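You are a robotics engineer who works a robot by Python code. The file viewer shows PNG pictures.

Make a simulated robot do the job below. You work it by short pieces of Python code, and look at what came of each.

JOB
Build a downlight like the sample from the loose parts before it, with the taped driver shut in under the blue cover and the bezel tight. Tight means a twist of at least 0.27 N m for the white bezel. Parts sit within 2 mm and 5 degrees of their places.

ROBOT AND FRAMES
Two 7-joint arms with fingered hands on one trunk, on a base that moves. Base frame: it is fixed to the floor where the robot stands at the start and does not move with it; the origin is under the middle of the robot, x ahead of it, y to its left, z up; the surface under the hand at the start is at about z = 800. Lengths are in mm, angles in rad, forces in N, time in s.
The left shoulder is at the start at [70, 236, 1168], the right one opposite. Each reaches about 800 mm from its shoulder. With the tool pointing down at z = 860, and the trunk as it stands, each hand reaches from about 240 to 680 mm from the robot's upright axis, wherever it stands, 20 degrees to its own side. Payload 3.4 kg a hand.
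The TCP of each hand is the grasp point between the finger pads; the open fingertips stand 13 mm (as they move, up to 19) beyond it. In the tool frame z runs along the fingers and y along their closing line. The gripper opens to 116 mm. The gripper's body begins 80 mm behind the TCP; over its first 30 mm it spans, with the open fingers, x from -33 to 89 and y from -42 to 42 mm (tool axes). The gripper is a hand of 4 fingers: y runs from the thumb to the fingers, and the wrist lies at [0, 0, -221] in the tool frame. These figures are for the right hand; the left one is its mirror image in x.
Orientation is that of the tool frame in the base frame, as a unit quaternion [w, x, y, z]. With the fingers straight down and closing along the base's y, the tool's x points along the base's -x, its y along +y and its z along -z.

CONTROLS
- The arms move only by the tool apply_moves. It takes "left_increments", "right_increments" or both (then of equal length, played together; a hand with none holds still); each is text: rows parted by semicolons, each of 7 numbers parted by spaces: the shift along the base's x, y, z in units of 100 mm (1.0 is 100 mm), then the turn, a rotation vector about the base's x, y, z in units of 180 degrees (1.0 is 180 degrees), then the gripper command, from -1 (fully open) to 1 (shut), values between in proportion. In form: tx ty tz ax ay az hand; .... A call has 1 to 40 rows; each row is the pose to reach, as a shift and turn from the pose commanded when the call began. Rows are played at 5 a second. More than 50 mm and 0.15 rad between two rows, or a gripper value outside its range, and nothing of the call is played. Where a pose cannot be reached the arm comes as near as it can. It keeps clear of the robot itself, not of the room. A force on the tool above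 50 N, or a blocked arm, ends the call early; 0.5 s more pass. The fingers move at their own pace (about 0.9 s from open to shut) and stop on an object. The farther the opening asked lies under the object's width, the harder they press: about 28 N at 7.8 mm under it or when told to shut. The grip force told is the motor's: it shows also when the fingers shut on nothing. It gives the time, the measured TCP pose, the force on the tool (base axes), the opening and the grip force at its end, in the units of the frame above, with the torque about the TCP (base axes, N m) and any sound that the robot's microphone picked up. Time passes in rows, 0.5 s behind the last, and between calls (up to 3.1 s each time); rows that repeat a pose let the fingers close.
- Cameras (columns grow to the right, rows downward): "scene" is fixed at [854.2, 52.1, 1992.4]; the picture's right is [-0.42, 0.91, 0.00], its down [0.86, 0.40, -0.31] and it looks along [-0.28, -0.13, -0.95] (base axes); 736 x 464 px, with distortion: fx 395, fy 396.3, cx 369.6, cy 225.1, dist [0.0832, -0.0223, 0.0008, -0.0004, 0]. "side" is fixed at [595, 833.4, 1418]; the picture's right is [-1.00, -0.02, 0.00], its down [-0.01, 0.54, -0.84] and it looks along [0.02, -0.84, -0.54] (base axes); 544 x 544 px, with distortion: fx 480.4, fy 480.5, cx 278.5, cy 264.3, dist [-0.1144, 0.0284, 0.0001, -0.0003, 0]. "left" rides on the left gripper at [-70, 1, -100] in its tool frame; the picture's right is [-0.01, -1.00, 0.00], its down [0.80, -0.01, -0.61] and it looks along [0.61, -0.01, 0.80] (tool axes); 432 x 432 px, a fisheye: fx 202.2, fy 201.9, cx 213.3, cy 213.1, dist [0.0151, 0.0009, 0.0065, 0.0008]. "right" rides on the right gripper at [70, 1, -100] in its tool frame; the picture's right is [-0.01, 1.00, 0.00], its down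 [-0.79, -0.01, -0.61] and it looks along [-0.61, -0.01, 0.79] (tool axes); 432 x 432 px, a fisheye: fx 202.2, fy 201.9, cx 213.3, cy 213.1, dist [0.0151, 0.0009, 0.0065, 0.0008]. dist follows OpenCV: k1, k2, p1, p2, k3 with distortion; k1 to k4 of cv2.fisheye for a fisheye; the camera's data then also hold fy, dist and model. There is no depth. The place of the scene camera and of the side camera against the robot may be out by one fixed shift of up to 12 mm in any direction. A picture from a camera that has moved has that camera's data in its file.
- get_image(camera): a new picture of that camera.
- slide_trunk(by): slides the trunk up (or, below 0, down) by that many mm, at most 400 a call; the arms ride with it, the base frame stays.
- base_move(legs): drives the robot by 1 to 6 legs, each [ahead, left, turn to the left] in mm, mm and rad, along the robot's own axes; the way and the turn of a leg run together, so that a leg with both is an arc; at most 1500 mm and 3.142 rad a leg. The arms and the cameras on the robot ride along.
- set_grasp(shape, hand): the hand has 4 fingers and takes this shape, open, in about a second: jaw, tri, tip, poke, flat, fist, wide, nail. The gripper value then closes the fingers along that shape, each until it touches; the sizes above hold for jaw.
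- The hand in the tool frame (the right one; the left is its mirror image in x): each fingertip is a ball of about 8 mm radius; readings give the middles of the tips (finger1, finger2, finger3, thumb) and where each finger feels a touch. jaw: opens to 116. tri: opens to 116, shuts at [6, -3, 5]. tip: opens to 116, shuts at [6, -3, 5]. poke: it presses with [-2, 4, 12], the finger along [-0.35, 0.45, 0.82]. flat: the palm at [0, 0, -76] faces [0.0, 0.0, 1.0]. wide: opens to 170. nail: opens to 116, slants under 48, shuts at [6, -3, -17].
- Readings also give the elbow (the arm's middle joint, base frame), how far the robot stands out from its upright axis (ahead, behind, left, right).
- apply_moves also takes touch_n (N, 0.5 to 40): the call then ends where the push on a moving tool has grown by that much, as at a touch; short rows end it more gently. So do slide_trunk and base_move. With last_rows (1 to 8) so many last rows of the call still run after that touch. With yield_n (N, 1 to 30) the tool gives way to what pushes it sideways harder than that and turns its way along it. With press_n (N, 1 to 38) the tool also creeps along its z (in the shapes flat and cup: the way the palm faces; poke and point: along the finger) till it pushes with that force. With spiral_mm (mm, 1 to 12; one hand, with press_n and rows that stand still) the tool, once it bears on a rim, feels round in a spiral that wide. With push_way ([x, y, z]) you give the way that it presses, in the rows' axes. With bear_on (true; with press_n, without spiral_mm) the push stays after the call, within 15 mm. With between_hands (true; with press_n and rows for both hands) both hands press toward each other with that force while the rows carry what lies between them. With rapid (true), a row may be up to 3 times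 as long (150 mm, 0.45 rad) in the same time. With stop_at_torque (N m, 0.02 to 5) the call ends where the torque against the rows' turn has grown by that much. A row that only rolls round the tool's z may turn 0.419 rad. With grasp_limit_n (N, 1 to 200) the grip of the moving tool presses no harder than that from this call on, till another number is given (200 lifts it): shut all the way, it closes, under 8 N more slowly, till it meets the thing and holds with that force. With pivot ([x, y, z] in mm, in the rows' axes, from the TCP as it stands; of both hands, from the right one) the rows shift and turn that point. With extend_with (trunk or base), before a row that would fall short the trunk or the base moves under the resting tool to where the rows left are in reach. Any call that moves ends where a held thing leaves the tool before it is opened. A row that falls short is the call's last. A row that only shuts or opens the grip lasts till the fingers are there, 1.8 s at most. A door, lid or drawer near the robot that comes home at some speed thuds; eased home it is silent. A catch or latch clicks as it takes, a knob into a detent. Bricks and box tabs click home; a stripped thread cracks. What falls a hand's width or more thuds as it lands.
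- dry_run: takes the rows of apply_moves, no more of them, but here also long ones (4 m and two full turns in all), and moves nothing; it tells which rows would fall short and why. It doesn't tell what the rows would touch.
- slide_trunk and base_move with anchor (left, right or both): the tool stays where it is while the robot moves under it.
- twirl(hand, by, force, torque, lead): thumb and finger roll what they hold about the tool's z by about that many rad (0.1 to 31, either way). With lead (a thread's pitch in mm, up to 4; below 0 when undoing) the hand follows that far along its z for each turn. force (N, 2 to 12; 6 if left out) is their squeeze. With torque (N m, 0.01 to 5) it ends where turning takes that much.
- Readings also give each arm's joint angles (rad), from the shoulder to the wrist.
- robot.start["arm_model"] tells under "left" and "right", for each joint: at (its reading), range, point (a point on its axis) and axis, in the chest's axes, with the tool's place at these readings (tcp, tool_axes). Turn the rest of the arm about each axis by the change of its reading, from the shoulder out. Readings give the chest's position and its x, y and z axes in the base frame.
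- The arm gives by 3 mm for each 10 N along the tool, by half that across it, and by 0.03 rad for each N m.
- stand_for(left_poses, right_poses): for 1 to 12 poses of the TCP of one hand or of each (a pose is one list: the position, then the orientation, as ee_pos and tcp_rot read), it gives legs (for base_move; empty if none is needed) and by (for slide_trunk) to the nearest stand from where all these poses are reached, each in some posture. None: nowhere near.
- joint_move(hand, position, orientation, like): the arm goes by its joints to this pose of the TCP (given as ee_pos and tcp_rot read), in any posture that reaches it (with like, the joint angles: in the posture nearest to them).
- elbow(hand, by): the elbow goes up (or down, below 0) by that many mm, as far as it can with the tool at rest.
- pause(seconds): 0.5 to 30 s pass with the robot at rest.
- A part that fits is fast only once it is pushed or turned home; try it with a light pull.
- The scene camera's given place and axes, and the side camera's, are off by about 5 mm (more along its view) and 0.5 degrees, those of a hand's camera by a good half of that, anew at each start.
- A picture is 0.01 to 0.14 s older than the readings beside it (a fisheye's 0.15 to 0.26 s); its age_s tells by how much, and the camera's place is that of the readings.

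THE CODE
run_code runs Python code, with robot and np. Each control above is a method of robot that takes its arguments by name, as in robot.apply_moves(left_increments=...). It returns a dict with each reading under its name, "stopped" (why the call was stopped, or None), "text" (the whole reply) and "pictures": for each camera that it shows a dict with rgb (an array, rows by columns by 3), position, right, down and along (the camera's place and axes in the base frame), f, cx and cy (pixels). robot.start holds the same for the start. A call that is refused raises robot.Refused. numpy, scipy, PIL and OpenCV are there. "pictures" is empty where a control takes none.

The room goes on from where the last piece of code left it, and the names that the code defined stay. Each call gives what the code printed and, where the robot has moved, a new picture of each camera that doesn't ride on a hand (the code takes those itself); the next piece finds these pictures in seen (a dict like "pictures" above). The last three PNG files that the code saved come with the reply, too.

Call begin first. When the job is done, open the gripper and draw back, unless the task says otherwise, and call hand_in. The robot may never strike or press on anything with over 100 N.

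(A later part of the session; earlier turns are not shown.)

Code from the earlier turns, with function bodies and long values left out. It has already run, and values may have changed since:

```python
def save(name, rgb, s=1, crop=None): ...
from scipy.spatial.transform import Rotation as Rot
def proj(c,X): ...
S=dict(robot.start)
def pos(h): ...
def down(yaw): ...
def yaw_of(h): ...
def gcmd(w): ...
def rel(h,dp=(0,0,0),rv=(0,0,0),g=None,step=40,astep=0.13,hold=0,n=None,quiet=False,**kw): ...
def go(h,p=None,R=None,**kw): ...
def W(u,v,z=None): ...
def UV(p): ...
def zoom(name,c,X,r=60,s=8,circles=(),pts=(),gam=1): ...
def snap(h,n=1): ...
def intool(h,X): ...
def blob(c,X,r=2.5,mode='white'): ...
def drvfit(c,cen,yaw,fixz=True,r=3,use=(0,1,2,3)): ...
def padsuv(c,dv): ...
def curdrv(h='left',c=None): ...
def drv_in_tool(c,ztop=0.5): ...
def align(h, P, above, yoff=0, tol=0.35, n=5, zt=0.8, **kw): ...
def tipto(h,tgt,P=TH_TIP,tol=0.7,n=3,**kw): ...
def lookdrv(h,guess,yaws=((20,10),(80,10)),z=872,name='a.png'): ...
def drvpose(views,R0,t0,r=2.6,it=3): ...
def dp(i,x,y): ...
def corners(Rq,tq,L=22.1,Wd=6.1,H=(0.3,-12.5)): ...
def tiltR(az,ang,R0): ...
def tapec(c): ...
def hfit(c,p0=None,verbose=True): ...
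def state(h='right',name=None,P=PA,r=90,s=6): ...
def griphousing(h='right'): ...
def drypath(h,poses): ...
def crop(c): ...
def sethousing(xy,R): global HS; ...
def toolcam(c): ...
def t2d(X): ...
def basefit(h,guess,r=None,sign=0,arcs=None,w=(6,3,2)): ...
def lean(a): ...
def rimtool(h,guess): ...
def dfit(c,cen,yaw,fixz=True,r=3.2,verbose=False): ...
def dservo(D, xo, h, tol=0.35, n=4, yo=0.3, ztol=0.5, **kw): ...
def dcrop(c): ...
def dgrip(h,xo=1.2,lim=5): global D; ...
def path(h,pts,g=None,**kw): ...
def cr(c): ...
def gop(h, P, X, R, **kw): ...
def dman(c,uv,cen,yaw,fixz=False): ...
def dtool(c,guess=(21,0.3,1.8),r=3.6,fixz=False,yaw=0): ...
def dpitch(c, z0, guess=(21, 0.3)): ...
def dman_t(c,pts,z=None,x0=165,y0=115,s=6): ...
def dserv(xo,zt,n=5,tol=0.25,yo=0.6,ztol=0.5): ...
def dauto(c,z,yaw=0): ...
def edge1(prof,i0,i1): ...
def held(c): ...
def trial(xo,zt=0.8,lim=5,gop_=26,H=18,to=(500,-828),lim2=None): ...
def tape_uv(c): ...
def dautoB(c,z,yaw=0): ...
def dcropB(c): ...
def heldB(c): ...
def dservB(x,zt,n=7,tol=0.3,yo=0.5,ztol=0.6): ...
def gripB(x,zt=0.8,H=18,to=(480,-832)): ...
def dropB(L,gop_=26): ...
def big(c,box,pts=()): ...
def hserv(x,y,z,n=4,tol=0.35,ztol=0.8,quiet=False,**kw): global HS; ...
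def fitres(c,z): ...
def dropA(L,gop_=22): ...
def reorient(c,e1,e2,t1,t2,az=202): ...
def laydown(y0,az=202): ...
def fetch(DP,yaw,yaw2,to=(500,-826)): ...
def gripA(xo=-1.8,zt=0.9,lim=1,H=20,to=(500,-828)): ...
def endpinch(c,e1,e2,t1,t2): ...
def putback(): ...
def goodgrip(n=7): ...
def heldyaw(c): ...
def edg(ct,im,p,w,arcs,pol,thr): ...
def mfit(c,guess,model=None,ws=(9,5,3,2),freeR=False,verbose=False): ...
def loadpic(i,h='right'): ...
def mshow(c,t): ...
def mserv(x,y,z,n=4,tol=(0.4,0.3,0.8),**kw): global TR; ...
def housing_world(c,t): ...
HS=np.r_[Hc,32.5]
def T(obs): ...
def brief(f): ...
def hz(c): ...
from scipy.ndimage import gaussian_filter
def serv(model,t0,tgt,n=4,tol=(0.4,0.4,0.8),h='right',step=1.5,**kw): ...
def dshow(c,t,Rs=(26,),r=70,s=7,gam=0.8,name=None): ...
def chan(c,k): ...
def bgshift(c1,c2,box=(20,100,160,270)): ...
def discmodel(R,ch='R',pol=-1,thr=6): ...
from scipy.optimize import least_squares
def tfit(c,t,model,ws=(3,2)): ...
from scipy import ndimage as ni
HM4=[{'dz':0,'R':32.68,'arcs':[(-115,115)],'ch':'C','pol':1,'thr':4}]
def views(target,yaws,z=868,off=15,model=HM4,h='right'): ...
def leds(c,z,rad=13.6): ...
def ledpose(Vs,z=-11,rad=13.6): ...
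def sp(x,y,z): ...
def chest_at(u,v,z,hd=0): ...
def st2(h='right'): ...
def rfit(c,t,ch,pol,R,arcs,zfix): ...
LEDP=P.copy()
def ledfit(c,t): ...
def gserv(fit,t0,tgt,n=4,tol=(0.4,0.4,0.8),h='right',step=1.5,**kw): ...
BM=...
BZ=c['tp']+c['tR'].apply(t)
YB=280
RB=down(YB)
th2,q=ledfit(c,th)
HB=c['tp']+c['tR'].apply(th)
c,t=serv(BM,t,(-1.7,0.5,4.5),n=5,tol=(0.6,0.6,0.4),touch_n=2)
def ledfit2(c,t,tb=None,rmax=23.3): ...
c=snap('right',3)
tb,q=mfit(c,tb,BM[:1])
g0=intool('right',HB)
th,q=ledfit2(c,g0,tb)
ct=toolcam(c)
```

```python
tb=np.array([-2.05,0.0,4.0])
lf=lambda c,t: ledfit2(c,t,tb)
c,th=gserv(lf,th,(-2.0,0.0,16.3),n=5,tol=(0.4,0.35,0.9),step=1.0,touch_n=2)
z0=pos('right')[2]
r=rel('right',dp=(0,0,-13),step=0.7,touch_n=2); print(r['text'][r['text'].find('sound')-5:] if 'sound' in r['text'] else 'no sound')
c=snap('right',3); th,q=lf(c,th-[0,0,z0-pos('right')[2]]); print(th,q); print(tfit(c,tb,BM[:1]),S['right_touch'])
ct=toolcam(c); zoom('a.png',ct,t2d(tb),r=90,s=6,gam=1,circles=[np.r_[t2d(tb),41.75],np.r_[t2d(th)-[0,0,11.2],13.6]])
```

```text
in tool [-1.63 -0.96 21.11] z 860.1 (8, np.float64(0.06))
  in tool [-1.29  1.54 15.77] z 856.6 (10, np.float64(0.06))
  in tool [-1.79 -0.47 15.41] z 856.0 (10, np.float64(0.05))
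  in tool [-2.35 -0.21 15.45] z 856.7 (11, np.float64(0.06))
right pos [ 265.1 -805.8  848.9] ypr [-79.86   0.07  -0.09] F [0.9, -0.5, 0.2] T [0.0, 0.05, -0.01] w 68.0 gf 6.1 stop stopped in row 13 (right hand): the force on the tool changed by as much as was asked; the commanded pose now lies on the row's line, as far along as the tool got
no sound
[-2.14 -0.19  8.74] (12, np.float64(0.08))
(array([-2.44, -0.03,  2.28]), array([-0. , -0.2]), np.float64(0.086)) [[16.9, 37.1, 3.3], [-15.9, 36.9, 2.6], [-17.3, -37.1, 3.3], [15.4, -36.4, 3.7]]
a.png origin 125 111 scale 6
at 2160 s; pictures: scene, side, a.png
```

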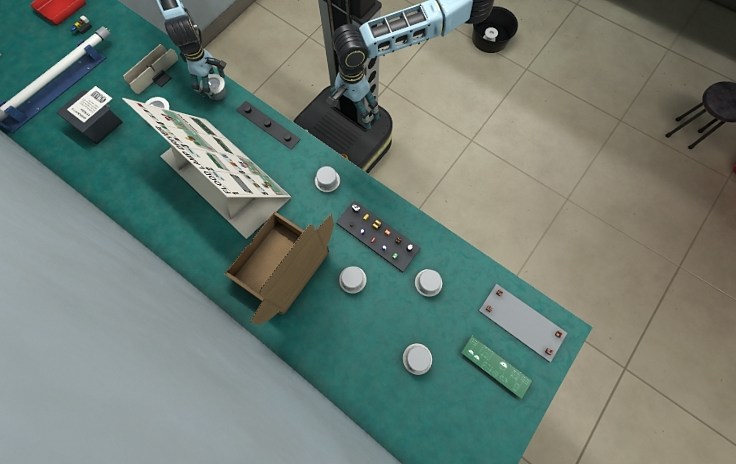

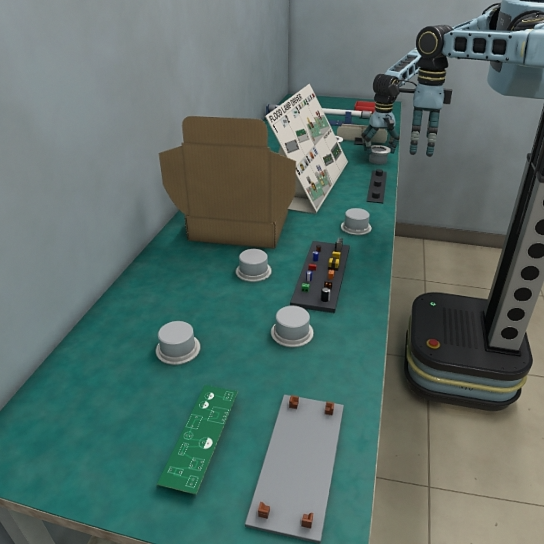

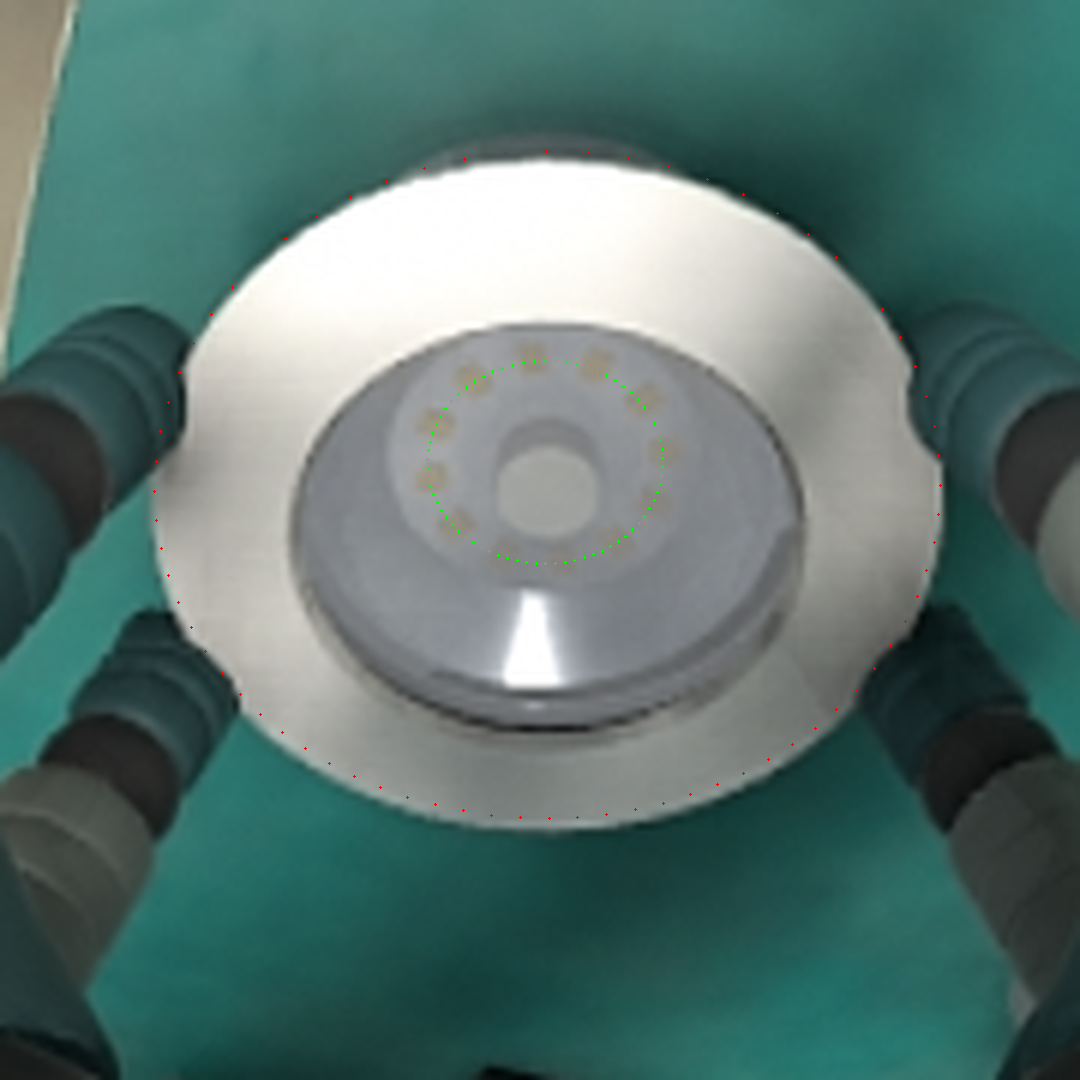

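```python
rel('right',g=gcmd(86),hold=4)
def ledrot(c,t,a0=0.0,tb=None):
    # rim position in the tool frame and the housing's turn (deg, about +z) from the LED ring
    a=c['rgb'].astype(float); y=gaussian_filter(((a[...,0]+a[...,1])/2-a[...,2])/(a.mean(2)+25),0.6)
    ct=toolcam(c); t=np.array(t,float); best=None
    def X(x): return t2d(x[:3]+c['tR'].inv().apply(Rot.from_euler('z',x[3],degrees=True).apply(LEDP)))
    from scipy.ndimage import map_coordinates
    sc_=[map_coordinates(y,proj(ct,X(np.r_[t,a0+d]))[:,::-1].T,order=1).sum() for d in np.arange(-15,15,1.)]
    x=np.r_[t,a0+np.arange(-15,15,1.)[int(np.argmax(sc_))]]
    for it in range(3):
        obs=[]
        for u,v in proj(ct,X(x)):
            x0,y0=int(round(u)),int(round(v)); w=y[y0-3:y0+4,x0-3:x0+4]; b_=np.percentile(w,20); w=np.clip(w-(b_+0.45*(w.max()-b_)),0,None)
            cy,cx=ni.center_of_mass(w); obs.append((x0-3+cx,y0-3+cy))
        obs=np.array(obs); r=least_squares(lambda x:(proj(ct,X(x))-obs).ravel(),x,loss='cauchy',f_scale=0.2); x=r.x
    return x[:3],x[3],np.median(abs(r.fun)).round(2)
BMo=[dict(BM[0],arcs=[(137,223),(-40,40),(83,97),(263,277)]),dict(BM[1],arcs=[(110,250)])]
ST={'tb':np.array([-2.4,0,2.3]),'gap':6.5,'a':0.0}
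def state(n=3):
    c=snap('right',n); tb0,q=mfit(c,ST['tb'],BMo[:1]); tb,tilt,e=tfit(c,tb0,BMo[:1]); ST['tb']=tb0
    th,a,q2=ledrot(c,tb0+[0,0,ST['gap']],ST['a']); ST['a']=a; ST['gap']=th[2]-tb0[2]
    print('  yaw %.1f z %.1f | bezel'%(yaw_of('right')[0]%360,pos('right')[2]),tb0.round(1),'tilt',tilt,'| rim',th.round(1),'gap %.1f housing turn %.1f'%(ST['gap'],a),q2,'| F',S['right_wrist_force'],'Tz',S['right_wrist_torque'][2],'w',S['right_gripper_width'])
    return c
c=state()
c,t=serv(BMo[:1],ST['tb'],(-1.8,0.4,6.3),n=4,tol=(0.5,0.5,0.5),touch_n=2); ST['tb']=t
r=rel('right',g=1,hold=5,grasp_limit_n=10); print(S['right_touch']); c=state()
def turn(deg,press=7,stop=0.2,astep=0.1,hold=0):
    kw={}
    if press: kw['press_n']=press
    if stop: kw['stop_at_torque']=stop
    r=rel('right',rv=(0,0,-np.radians(deg)),astep=astep,hold=hold,quiet=True,**kw)
    ex=[l for l in r['text'].split('\n') if not l.startswith(('left_','right_','clock','chest','trunk','robot x','stands','right joints'))]
    print('turn',deg,r['stopped'],ex); return r
r=turn(40); c=state(); print(S['right_touch'])
save('a.png',dshow(c,ST['tb'],Rs=(41.75,),r=90,s=6,gam=1))
```

```text
right pos [ 267.2 -804.9  850.7] ypr [-80.02   0.07  -0.09] F [0.5, 0.3, 1.1] T [-0.01, 0.02, -0.03] w 87.3 gf 0.0 stop None
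  yaw 280.0 z 850.7 | bezel [-2.4 -0.5  2.8] tilt [-0.1 -0.2] | rim [-2.  -0.8  9.2] gap 6.4 housing turn -0.6 0.07 | F [0.5, 0.3, 1.1] Tz -0.03 w 87.3
  in tool [-2.42 -0.54  2.85] z 850.7 [(0.0, 0.11, 76)]
  in tool [-2.22  0.24  6.91] z 853.4 [(-0.0, 0.1, 76)]
  in tool [-1.79  1.    6.55] z 851.8 [(-0.0, 0.1, 76)]
  in tool [-0.7   0.67  6.  ] z 853.8 [(-0.0, 0.09, 76)]
  in tool [-1.43  0.12  6.51] z 852.9 [(0.0, 0.08, 76)]
right pos [ 265.4 -804.7  853.7] ypr [-80.02   0.07  -0.09] F [2.0, 0.1, 2.6] T [-0.02, 0.0, 0.02] w 66.5 gf 10.1 stop None
[[16.4, 35.6, 5.7], [-16.4, 35.6, 7.0], [-16.3, -36.7, 6.0], [16.4, -37.2, 5.9]]
  yaw 280.0 z 853.7 | bezel [-1.9 -0.2  7.3] tilt [-0.2  0.1] | rim [-1.6 -0.4 13.7] gap 6.4 housing turn -0.5 0.04 | F [2.0, 0.1, 2.6] Tz 0.02 w 66.5
turn 40 None ['stops so far: 1']
  yaw 240.1 z 850.5 | bezel [-2.  -0.2  5.4] tilt [-0.2  0.4] | rim [-1.6 -0.5 11.3] gap 5.9 housing turn -1.1 0.05 | F [-1.1, -0.8, 6.5] Tz 0.02 w 66.6
[[17.3, 35.6, 4.6], [-16.3, 35.4, 4.4], [-17.0, -37.9, 4.2], [16.6, -36.9, 4.3]]
None origin 125 109 scale 6
at 2169 s; pictures: scene, side, a.png
```

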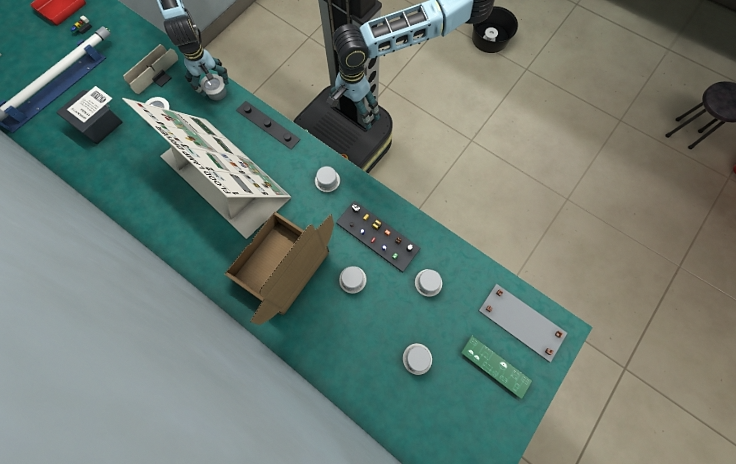

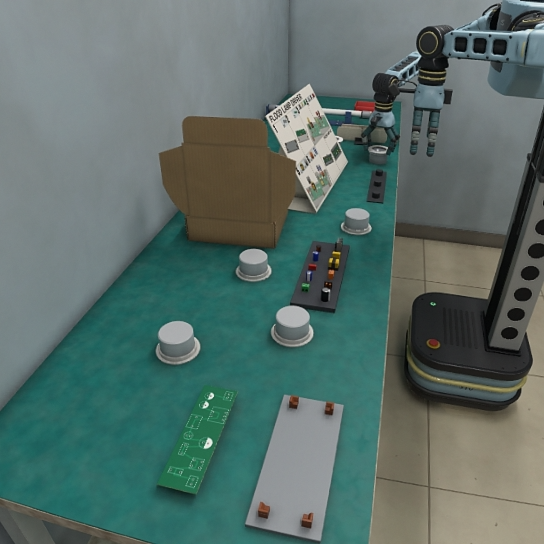

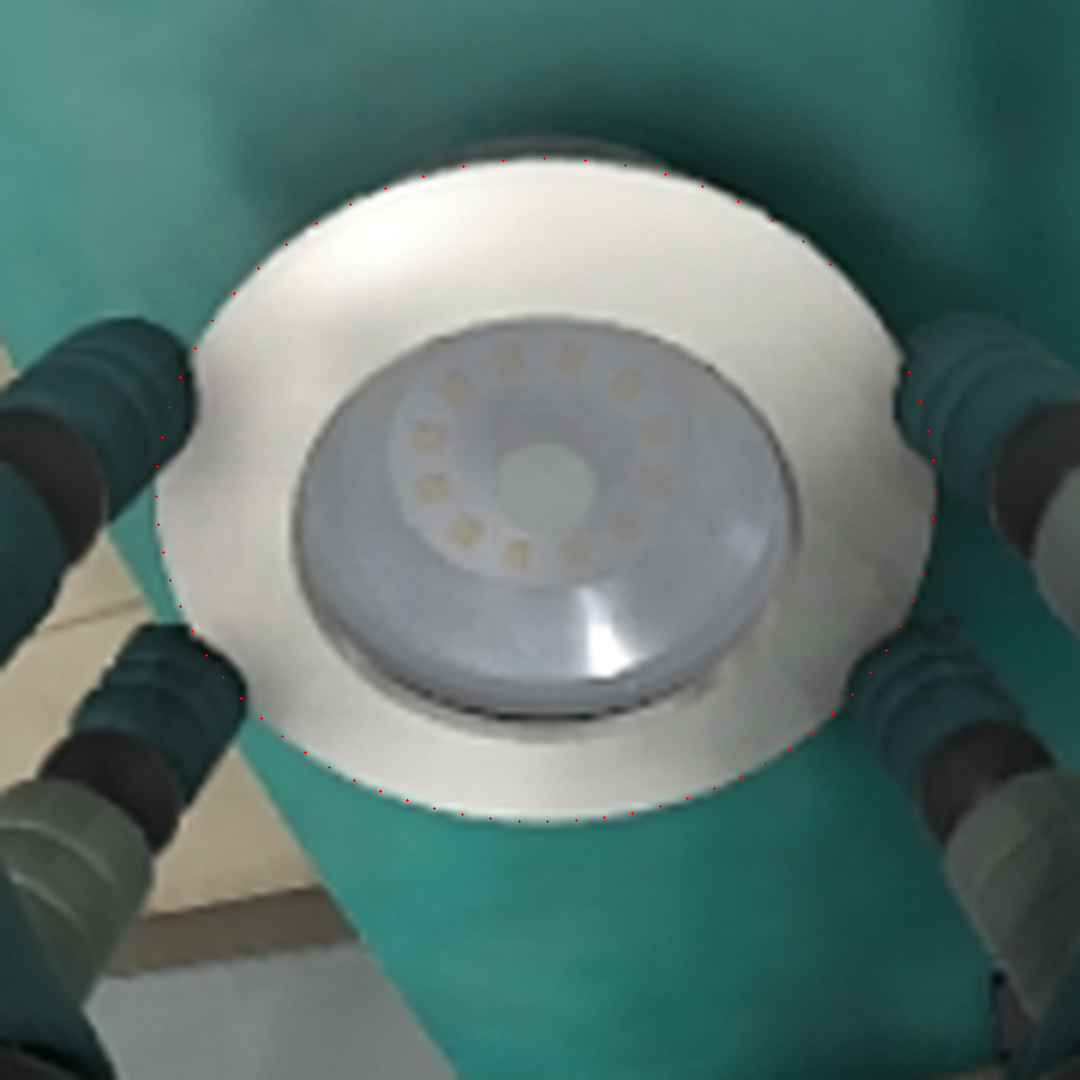

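```python
for i in range(6):
    r=turn(40,press=4.5,stop=0.2); c=state()
    if r['stopped'] or abs(ST['a'])>8 or ST['tb'][2]<2.5 or ST['tb'][2]>9: break
print(S['right_touch'],S['right_joint angles'])
save('a.png',dshow(c,ST['tb'],Rs=(41.75,),r=90,s=6,gam=1))
```

```text
turn 40 None ['stops so far: 1']
  yaw 200.2 z 850.6 | bezel [-1.9 -0.2  5.4] tilt [-0.2  0.2] | rim [-2.  -0.5 11.5] gap 6.1 housing turn -1.5 0.05 | F [-0.3, 0.2, 4.1] Tz 0.05 w 66.6
turn 40 None ['stops so far: 1']
  yaw 160.2 z 851.9 | bezel [-1.6 -0.2  4.8] tilt [-0.1 -1.5] | rim [-2.3 -0.3 11.5] gap 6.7 housing turn -1.0 0.11 | F [0.9, -0.1, 4.6] Tz 0.08 w 66.5
turn 40 None ['stops so far: 1']
  yaw 120.2 z 851.8 | bezel [-1.9 -0.2  5.2] tilt [ 0.2 -0.6] | rim [-2.3 -0.2 11.2] gap 5.9 housing turn -1.3 0.06 | F [0.0, 0.0, 3.5] Tz 0.04 w 67.4
turn 40 None ['stops so far: 1']
  yaw 80.0 z 851.5 | bezel [-2.  -0.1  5.5] tilt [0.2 0.3] | rim [-1.8  0.1 10.4] gap 4.9 housing turn -1.6 0.05 | F [-2.1, -0.1, 3.1] Tz 0.05 w 67.3
turn 40 None ['stops so far: 1']
  yaw 40.1 z 850.3 | bezel [-2.1 -0.2  5.1] tilt [ 0.1 -0. ] | rim [-1.8  0.  10.1] gap 5.0 housing turn -2.4 0.09 | F [-0.1, -0.6, 4.1] Tz 0.06 w 67.3
turn 40 None ['stops so far: 1']
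  yaw 360.0 z 850.0 | bezel [-2.1 -0.   5. ] tilt [ 0.  -0.1] | rim [-1.5  0.1  9.4] gap 4.4 housing turn -2.7 0.07 | F [-0.9, 0.4, 3.7] Tz 0.05 w 67.3
[[17.3, 35.5, 4.1], [-15.5, 37.0, 5.0], [-17.2, -37.6, 5.5], [16.1, -37.2, 5.0]] [0.522, 0.625, -0.925, 1.738, -2.367, 1.583, 2.159]
None origin 125 110 scale 6
at 2181 s; pictures: scene, side, a.png
```

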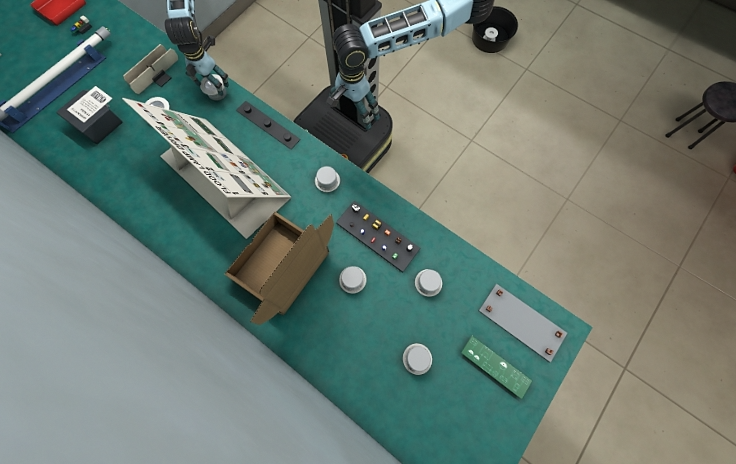

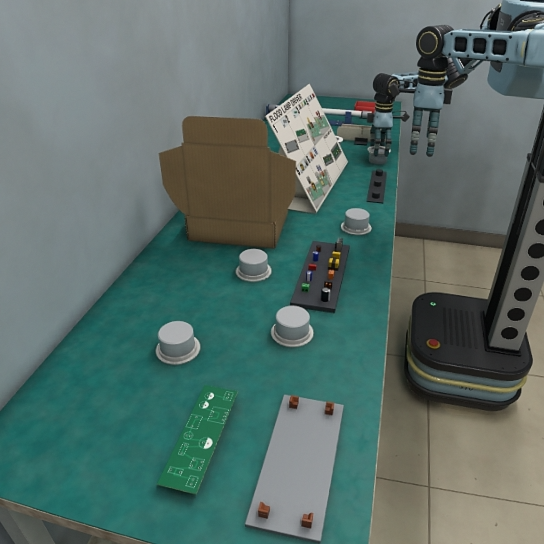

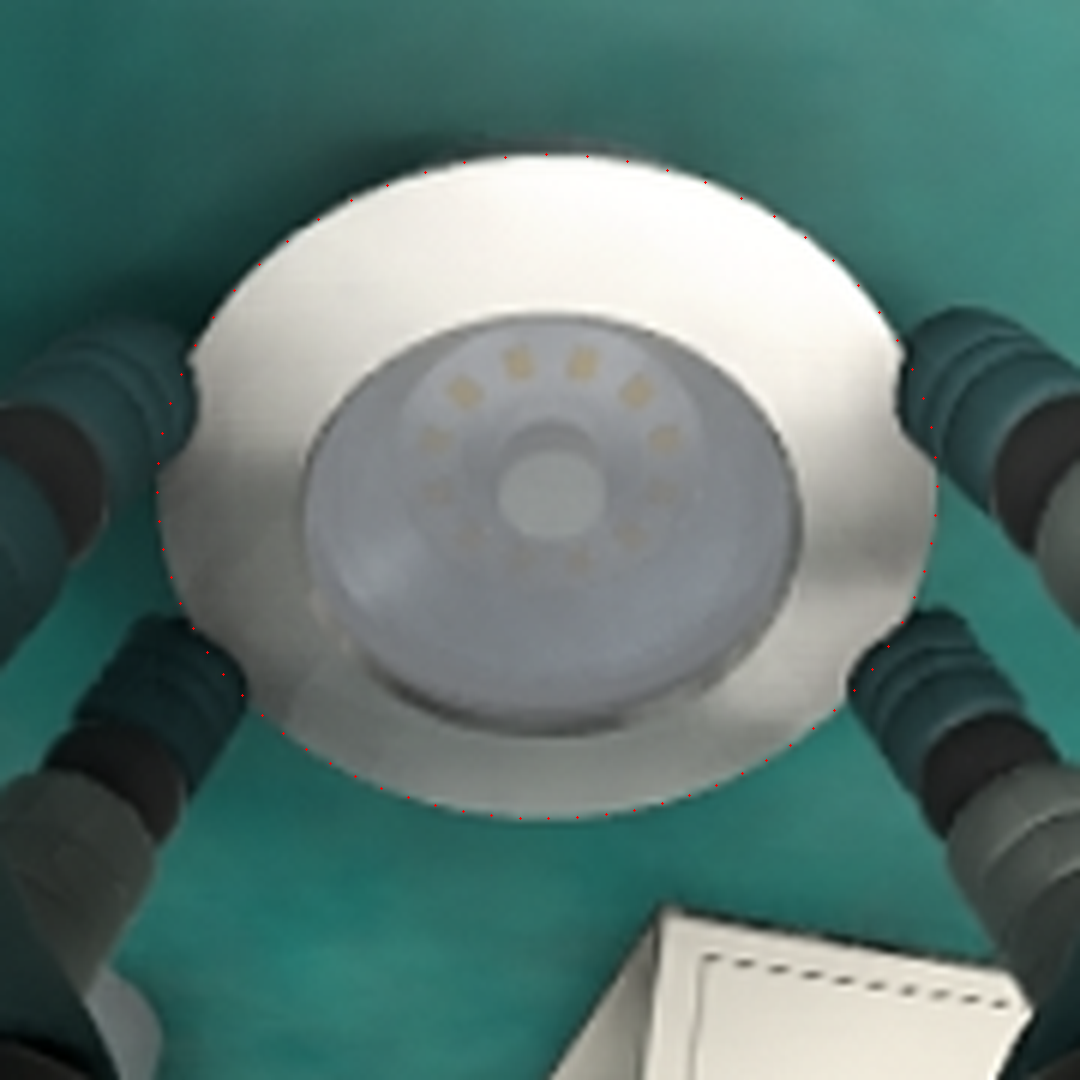

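```python
def regrip(yaw=280,ztop=6.3,limit=10):
    rel('right',g=gcmd(88),hold=3,quiet=True)
    rel('right',dp=(0,0,16),step=6,quiet=True)
    y=yaw_of('right')[0]%360
    if y>320: y-=360
    p=pos('right').copy()
    for yy in np.linspace(y,yaw,int(abs(yaw-y)//100)+2)[1:]: go('right',p,down(yy),astep=0.14,quiet=True)
    c,t=serv(BMo[:1],ST['tb']+[0,0,16],(-1.9,0.2,ztop),n=5,tol=(0.6,0.6,0.6),touch_n=2); ST['tb']=t
    rel('right',g=1,hold=5,grasp_limit_n=limit,quiet=True); print(S['right_touch']); return state()
c=regrip()
for i in range(9):
    a_prev=ST['a']; r=turn(25,press=6,stop=0.15,astep=0.07); c=state()
    if r['stopped'] or abs(ST['a']-a_prev)>3 or ST['tb'][2]<2.5 or ST['tb'][2]>9 or S['right_wrist_torque'][2]>0.13: break
print(S['right_touch'],S['right_joint angles'])
save('a.png',dshow(c,ST['tb'],Rs=(41.75,),r=90,s=6,gam=1))
```

```text
in tool [ 1.97  1.64 19.91] z 864.3 [(0.0, 0.07, 76)]
  in tool [-2.74 -0.49  5.66] z 850.0 [(0.0, 0.11, 76)]
  in tool [-2.18  0.28  5.9 ] z 851.3 [(0.01, 0.09, 76)]
[[15.8, 37.1, 5.1], [-16.8, 38.5, 5.3], [-15.8, -37.8, 4.5], [16.0, -37.5, 4.8]]
  yaw 280.4 z 851.3 | bezel [-2.7  0.3  5.8] tilt [0.4 0.2] | rim [-2.3  0.1 10.6] gap 4.8 housing turn -3.3 0.04 | F [0.1, -0.6, -0.5] Tz 0.04 w 67.1
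turn 25 None ['stops so far: 1']
  yaw 255.5 z 850.8 | bezel [-3.   0.2  4.7] tilt [0.  0.1] | rim [-2.4 -0.   8.9] gap 4.2 housing turn -5.3 0.03 | F [0.6, 0.3, 5.7] Tz 0.05 w 67.2
turn 25 None ['stops so far: 1']
  yaw 230.2 z 850.6 | bezel [-3.1  0.3  4.4] tilt [-0.2 -0.1] | rim [-3.  -0.   9.3] gap 4.9 housing turn -4.9 0.06 | F [1.3, 0.5, 5.9] Tz 0.03 w 67.4
turn 25 None ['stops so far: 1']
  yaw 205.5 z 850.0 | bezel [-3.   0.3  4.2] tilt [-0.1 -0.1] | rim [-3.1  0.1  9.1] gap 4.9 housing turn -5.1 0.06 | F [0.9, -0.4, 5.5] Tz 0.04 w 67.4
turn 25 None ['stops so far: 1']
  yaw 180.5 z 849.6 | bezel [-3.   0.6  3.8] tilt [ 0.  -0.2] | rim [-2.9  0.5  8.1] gap 4.2 housing turn -5.8 0.08 | F [2.5, -1.5, 5.1] Tz 0.07 w 67.1
turn 25 None ['stops so far: 1']
  yaw 155.5 z 848.1 | bezel [-3.3  0.6  3.2] tilt [ 0.1 -1.7] | rim [-3.5  0.5  7.8] gap 4.6 housing turn -6.3 0.08 | F [-0.3, -3.2, 5.8] Tz 0.04 w 66.7
turn 25 None ['stops so far: 1']
  yaw 130.2 z 846.8 | bezel [-4.4  0.5  1.9] tilt [ 0.4 -0. ] | rim [-4.5  0.5  6.1] gap 4.2 housing turn -10.7 0.08 | F [-0.5, -2.8, 3.2] Tz 0.06 w 66.0
[[15.5, 35.7, 3.5], [-18.3, 37.1, 3.1], [-18.3, -38.5, 3.4], [15.7, -35.9, 3.1]] [0.771, 0.73, -1.257, 1.731, -2.183, 1.412, 0.012]
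None origin 126 116 scale 6
at 2211 s; pictures: scene, side, a.png
```

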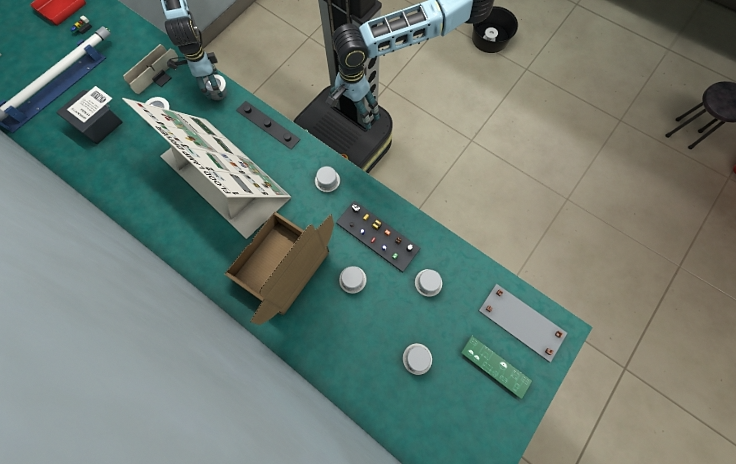

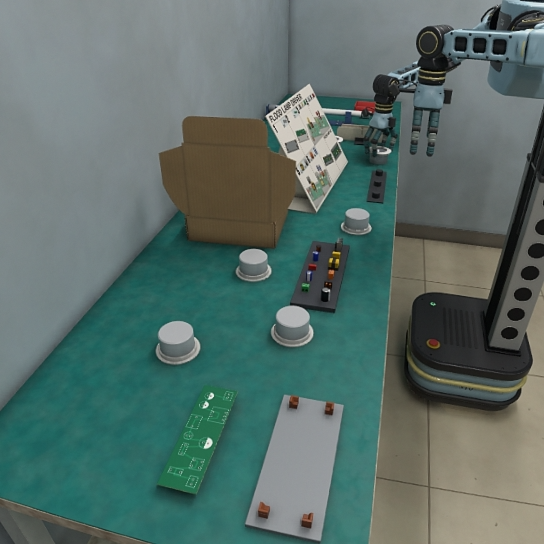

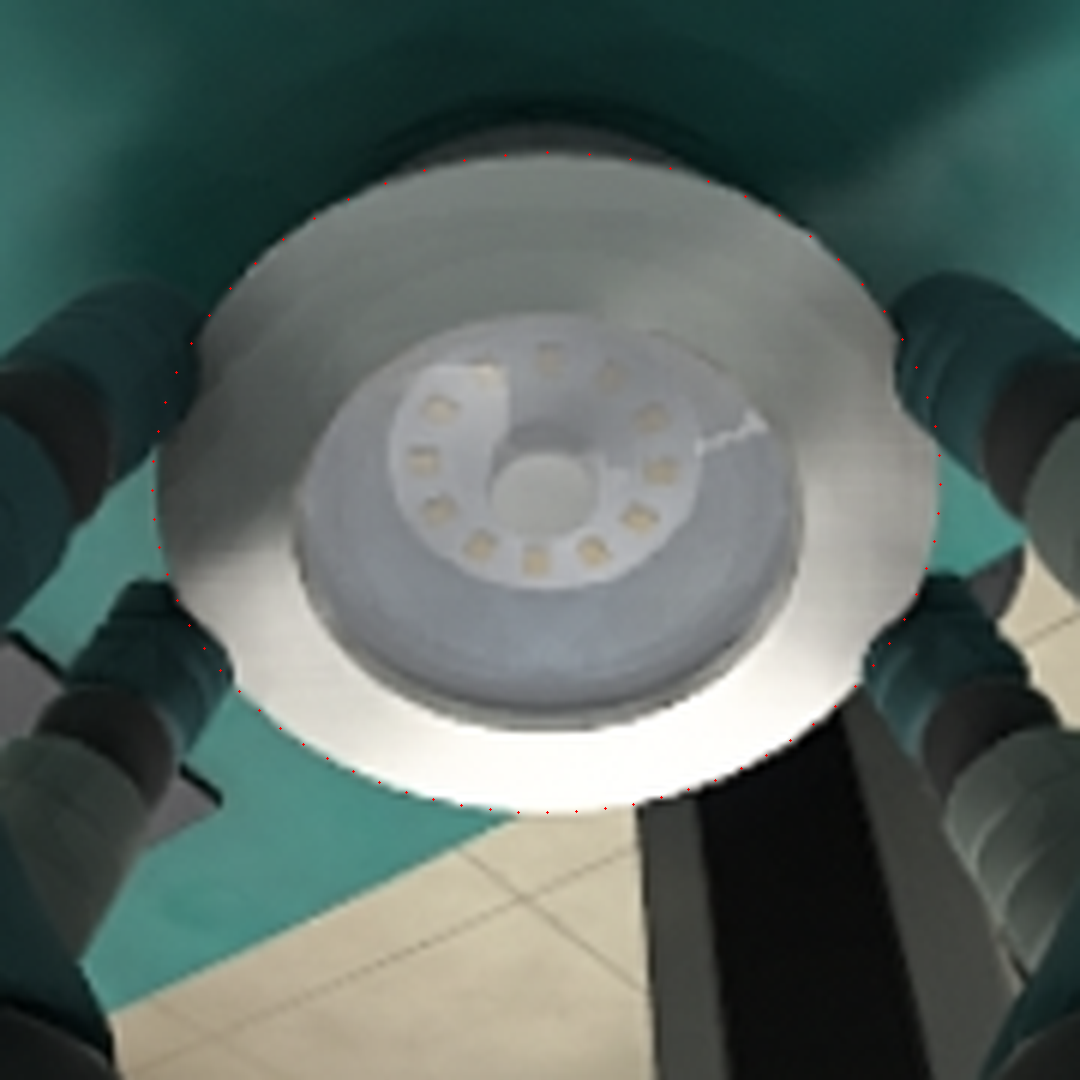

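```python
c=regrip(ztop=7.3,limit=12)
for i in range(9):
    a_prev=ST['a']; r=turn(25,press=7,stop=0.15,astep=0.07); c=state()
    if r['stopped'] or abs(ST['a']-a_prev)>4 or ST['tb'][2]<3 or ST['tb'][2]>9.5 or S['right_wrist_torque'][2]>0.13: break
print(S['right_touch'],S['right_joint angles'])
save('a.png',dshow(c,ST['tb'],Rs=(41.75,),r=90,s=6,gam=1))
```

```text
in tool [ 0.62 -3.77 15.11] z 860.7 [(0.0, 0.06, 76)]
  in tool [-1.73  0.63  7.98] z 851.8 [(0.0, 0.1, 76)]
  in tool [-2.87  0.99  6.64] z 850.7 [(0.0, 0.1, 76)]
  in tool [-2.19 -0.34  7.13] z 850.6 [(0.0, 0.07, 76)]
[[16.5, 35.0, 12.3], [-14.3, 36.1, 12.3], [-16.3, -38.3, 11.5], [15.7, -36.8, 12.3]]
  yaw 279.8 z 856.7 | bezel [-2.3 -0.9 12.6] tilt [-0.4 -0. ] | rim [-2.  -1.1 16.5] gap 4.0 housing turn -10.6 0.05 | F [-0.3, -1.1, 12.5] Tz 0.02 w 53.6
turn 25 None ['stops so far: 1']
  yaw 255.0 z 856.7 | bezel [-2.4 -0.8 12.7] tilt [-0.5 -0. ] | rim [-1.9 -1.  16.2] gap 3.5 housing turn -11.5 0.04 | F [1.1, -0.5, 6.0] Tz 0.09 w 53.5
[[15.2, 36.1, 12.6], [-15.2, 36.8, 12.7], [-16.2, -37.5, 11.9], [15.8, -36.4, 11.8]] [1.009, 0.764, -1.529, 1.759, -2.047, 1.307, -2.07]
None origin 124 104 scale 6
at 2227 s; pictures: scene, side, a.png
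```

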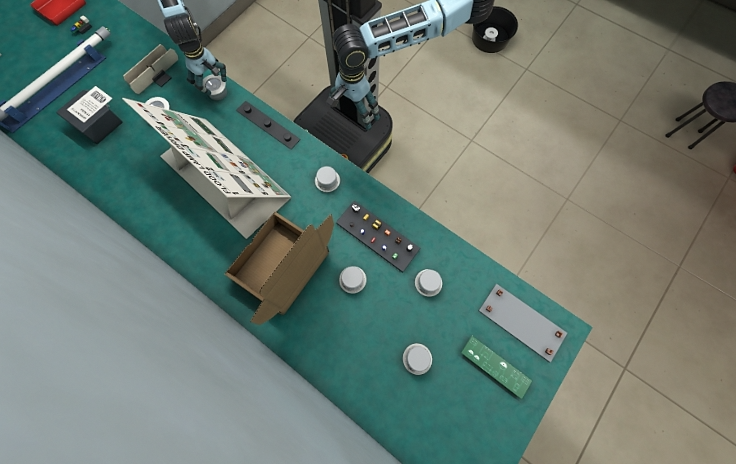

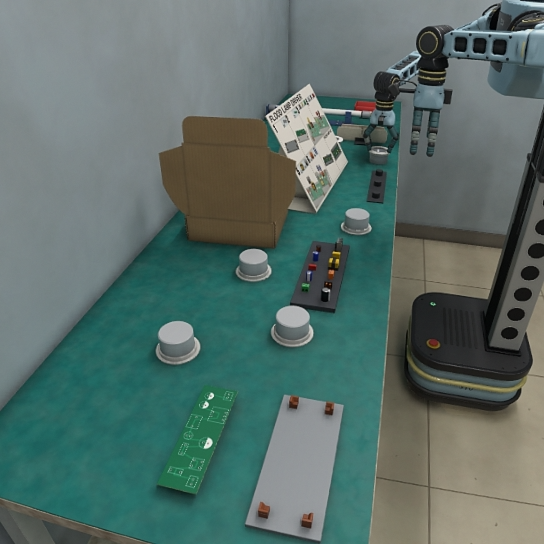

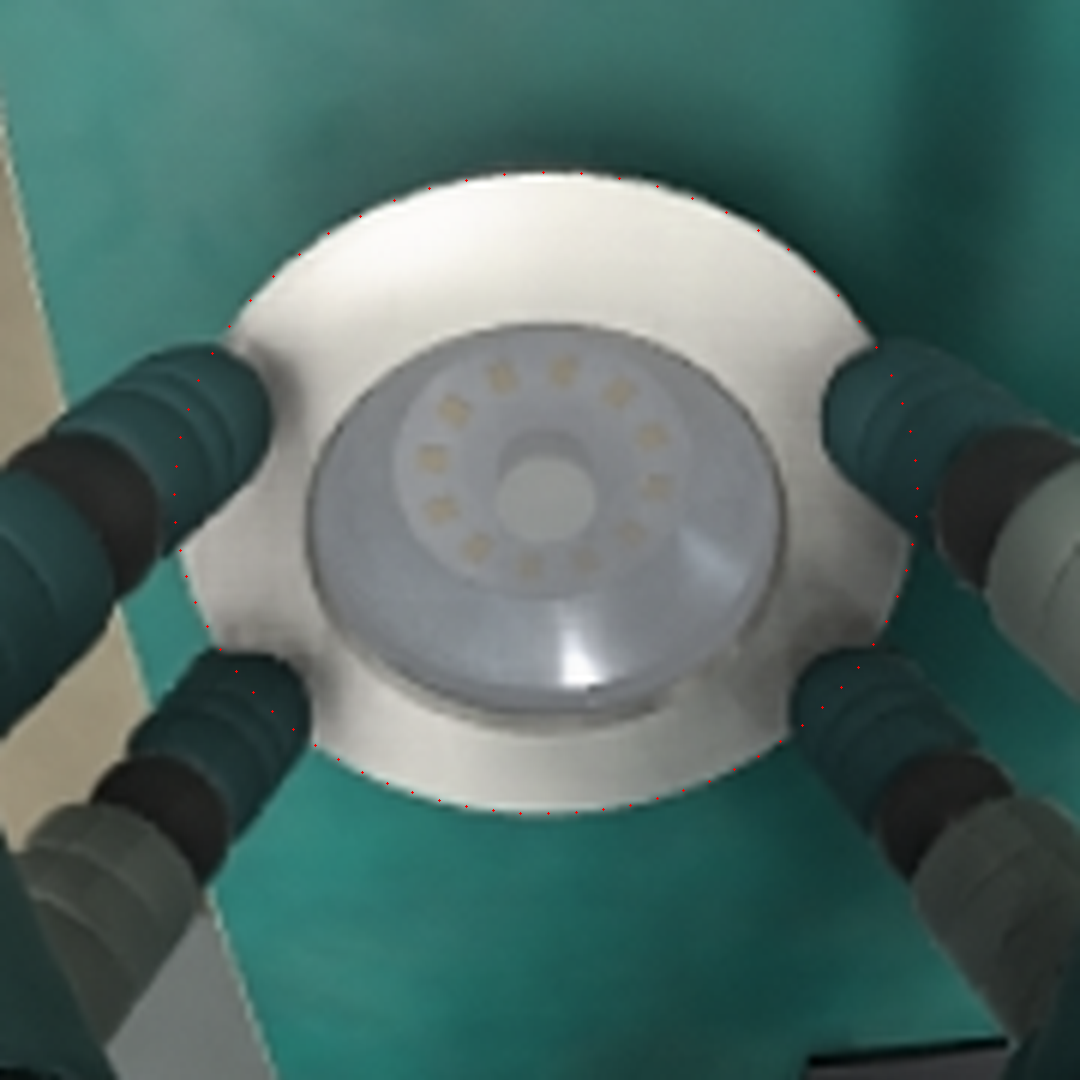

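```python
for i in range(9):
    a_prev=ST['a']; r=turn(20,press=13,stop=0.13,astep=0.06); c=state()
    if r['stopped'] or abs(ST['a']-a_prev)>4 or S['right_wrist_torque'][2]>0.15: break
print(S['right_touch'],S['right_joint angles'])
save('a.png',dshow(c,ST['tb'],Rs=(41.75,),r=90,s=6,gam=1))
```

```text
turn 20 None ['stops so far: 1']
  yaw 234.9 z 856.0 | bezel [-2.4 -0.8 12.6] tilt [-0.6  0. ] | rim [-2.2 -1.  16.4] gap 3.8 housing turn -11.6 0.06 | F [-1.7, -1.4, 12.2] Tz 0.03 w 53.5
turn 20 None ['stops so far: 1']
  yaw 215.2 z 855.8 | bezel [-2.3 -0.4 12.4] tilt [-0.4 -0.3] | rim [-2.1 -0.7 15.9] gap 3.5 housing turn -11.8 0.06 | F [-1.7, -3.7, 13.6] Tz 0.08 w 53.3
turn 20 None ['stops so far: 1']
  yaw 195.2 z 855.7 | bezel [-2.1 -0.4 12.1] tilt [-0.5 -0.2] | rim [-2.  -0.6 15.5] gap 3.4 housing turn -12.0 0.05 | F [-1.9, -1.3, 11.7] Tz 0.07 w 53.3
turn 20 None ['stops so far: 1']
  yaw 174.8 z 855.5 | bezel [-2.1 -0.2 12.1] tilt [-0.6 -1. ] | rim [-2.4 -0.3 16. ] gap 4.0 housing turn -11.9 0.07 | F [-1.4, -2.0, 13.3] Tz 0.08 w 52.9
turn 20 None ['stops so far: 1']
  yaw 155.0 z 855.7 | bezel [-2.1 -0.1 12.1] tilt [-0.6 -0.8] | rim [-2.4 -0.2 15.9] gap 3.8 housing turn -12.0 0.07 | F [-1.8, -0.5, 10.9] Tz 0.04 w 52.8
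turn 20 None ['stops so far: 1']
  yaw 134.8 z 855.6 | bezel [-2.   0.  11.9] tilt [-0.2 -1. ] | rim [-2.6 -0.  16.1] gap 4.2 housing turn -12.6 0.05 | F [-1.3, -2.7, 12.4] Tz 0.06 w 52.8
turn 20 None ['stops so far: 1']
  yaw 115.0 z 855.4 | bezel [-2.   0.1 11.9] tilt [-0.3 -0.7] | rim [-2.2  0.  15.3] gap 3.4 housing turn -12.9 0.06 | F [-2.8, -1.4, 13.1] Tz 0.03 w 52.8
turn 20 None ['stops so far: 1']
  yaw 95.1 z 855.3 | bezel [-2.1 -0.  12. ] tilt [-0.2 -0.5] | rim [-2.2  0.1 15.3] gap 3.3 housing turn -13.0 0.06 | F [-1.9, -0.7, 13.7] Tz 0.08 w 52.8
turn 20 None ['stops so far: 1']
  yaw 74.8 z 855.2 | bezel [-2.2 -0.1 12.3] tilt [-0.  -0.3] | rim [-2.1  0.1 14.9] gap 2.6 housing turn -13.2 0.07 | F [-1.3, -1.0, 13.2] Tz 0.07 w 52.8
[[14.3, 35.8, 12.6], [-15.2, 36.4, 12.9], [-15.9, -36.7, 12.1], [16.0, -37.0, 12.6]] [0.66, 0.684, -1.093, 1.74, -2.253, 1.522, 0.929]
None origin 125 104 scale 6
at 2242 s; pictures: scene, side, a.png
```

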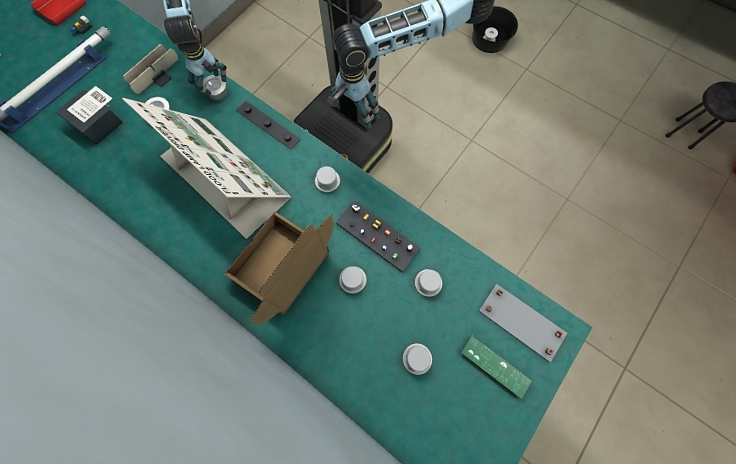

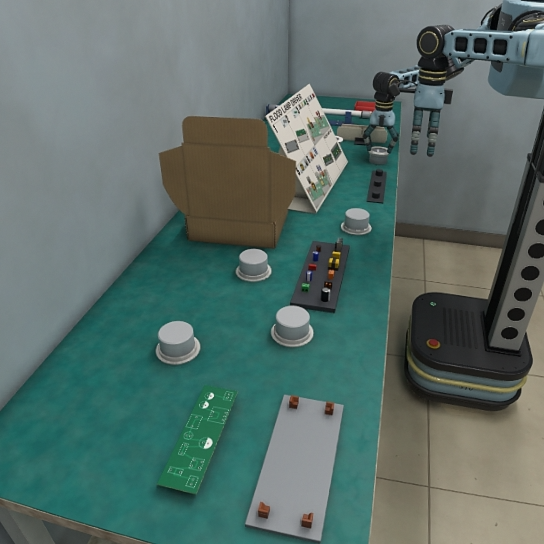

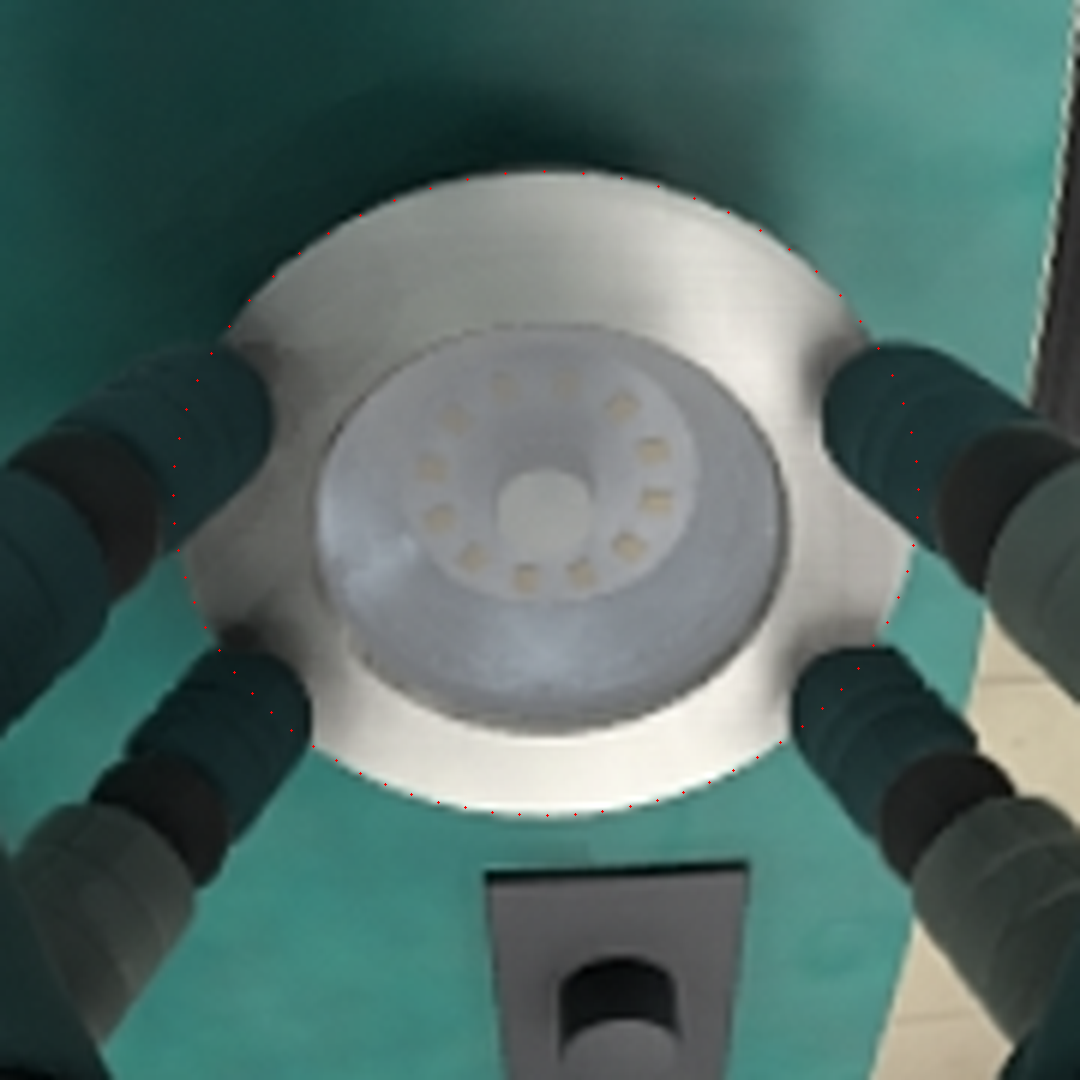

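```python
for i in range(6):
    a_prev=ST['a']; r=turn(15,press=15,stop=0.13,astep=0.05); c=state()
    if r['stopped'] or abs(ST['a']-a_prev)>4 or S['right_wrist_torque'][2]>0.15: break
print(S['right_touch'],S['right_joint angles'])
save('a.png',dshow(c,ST['tb'],Rs=(41.75,),r=90,s=6,gam=1))
```

```text
turn 15 None ['stops so far: 1']
  yaw 60.0 z 855.0 | bezel [-2.2 -0.2 12.3] tilt [ 0.  -0.1] | rim [-2.2  0.1 15.1] gap 2.8 housing turn -13.3 0.05 | F [-2.3, -2.0, 16.0] Tz 0.05 w 52.8
turn 15 None ['stops so far: 1']
  yaw 45.0 z 854.9 | bezel [-2.3 -0.1 12.4] tilt [-0.2  0. ] | rim [-2.   0.1 14.8] gap 2.4 housing turn -13.3 0.07 | F [-2.7, -0.9, 13.0] Tz 0.1 w 52.8
turn 15 None ['stops so far: 1']
  yaw 30.0 z 854.8 | bezel [-2.2 -0.1 12.4] tilt [-0.4 -0.1] | rim [-1.9  0.1 14.9] gap 2.5 housing turn -13.4 0.07 | F [-0.6, -1.0, 13.3] Tz 0.06 w 52.8
turn 15 None ['stops so far: 1']
  yaw 15.1 z 855.2 | bezel [-2.2 -0.1 12.4] tilt [-0.4  0. ] | rim [-1.8  0.  14.7] gap 2.3 housing turn -13.7 0.04 | F [-1.2, -0.9, 14.4] Tz 0.06 w 52.8
turn 15 None ['stops so far: 1']
  yaw 0.1 z 855.0 | bezel [-2.2 -0.1 12.4] tilt [-0.4 -0. ] | rim [-1.6  0.  14.2] gap 1.8 housing turn -13.8 0.07 | F [-2.6, 0.9, 16.4] Tz 0.12 w 52.9
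turn 15 stopped in row 5 (right hand): the torque grew by the amount asked; the commanded pose is now the measured one ['stops so far: 1', 'stopped in row 5 (right hand): the torque grew by the amount asked; the commanded pose is now the measured one']
  yaw 351.1 z 855.8 | bezel [-2.2 -0.1 12.5] tilt [-0.4  0.1] | rim [-1.6  0.  14.5] gap 2.1 housing turn -12.7 0.04 | F [-1.5, 1.0, 2.1] Tz -0.02 w 52.9
[[15.6, 36.7, 12.7], [-15.7, 37.1, 12.8], [-15.8, -37.1, 12.2], [15.8, -36.8, 11.9]] [0.464, 0.579, -0.833, 1.745, -2.41, 1.639, 2.274]
None origin 125 104 scale 6
at 2252 s; pictures: scene, side, a.png
```

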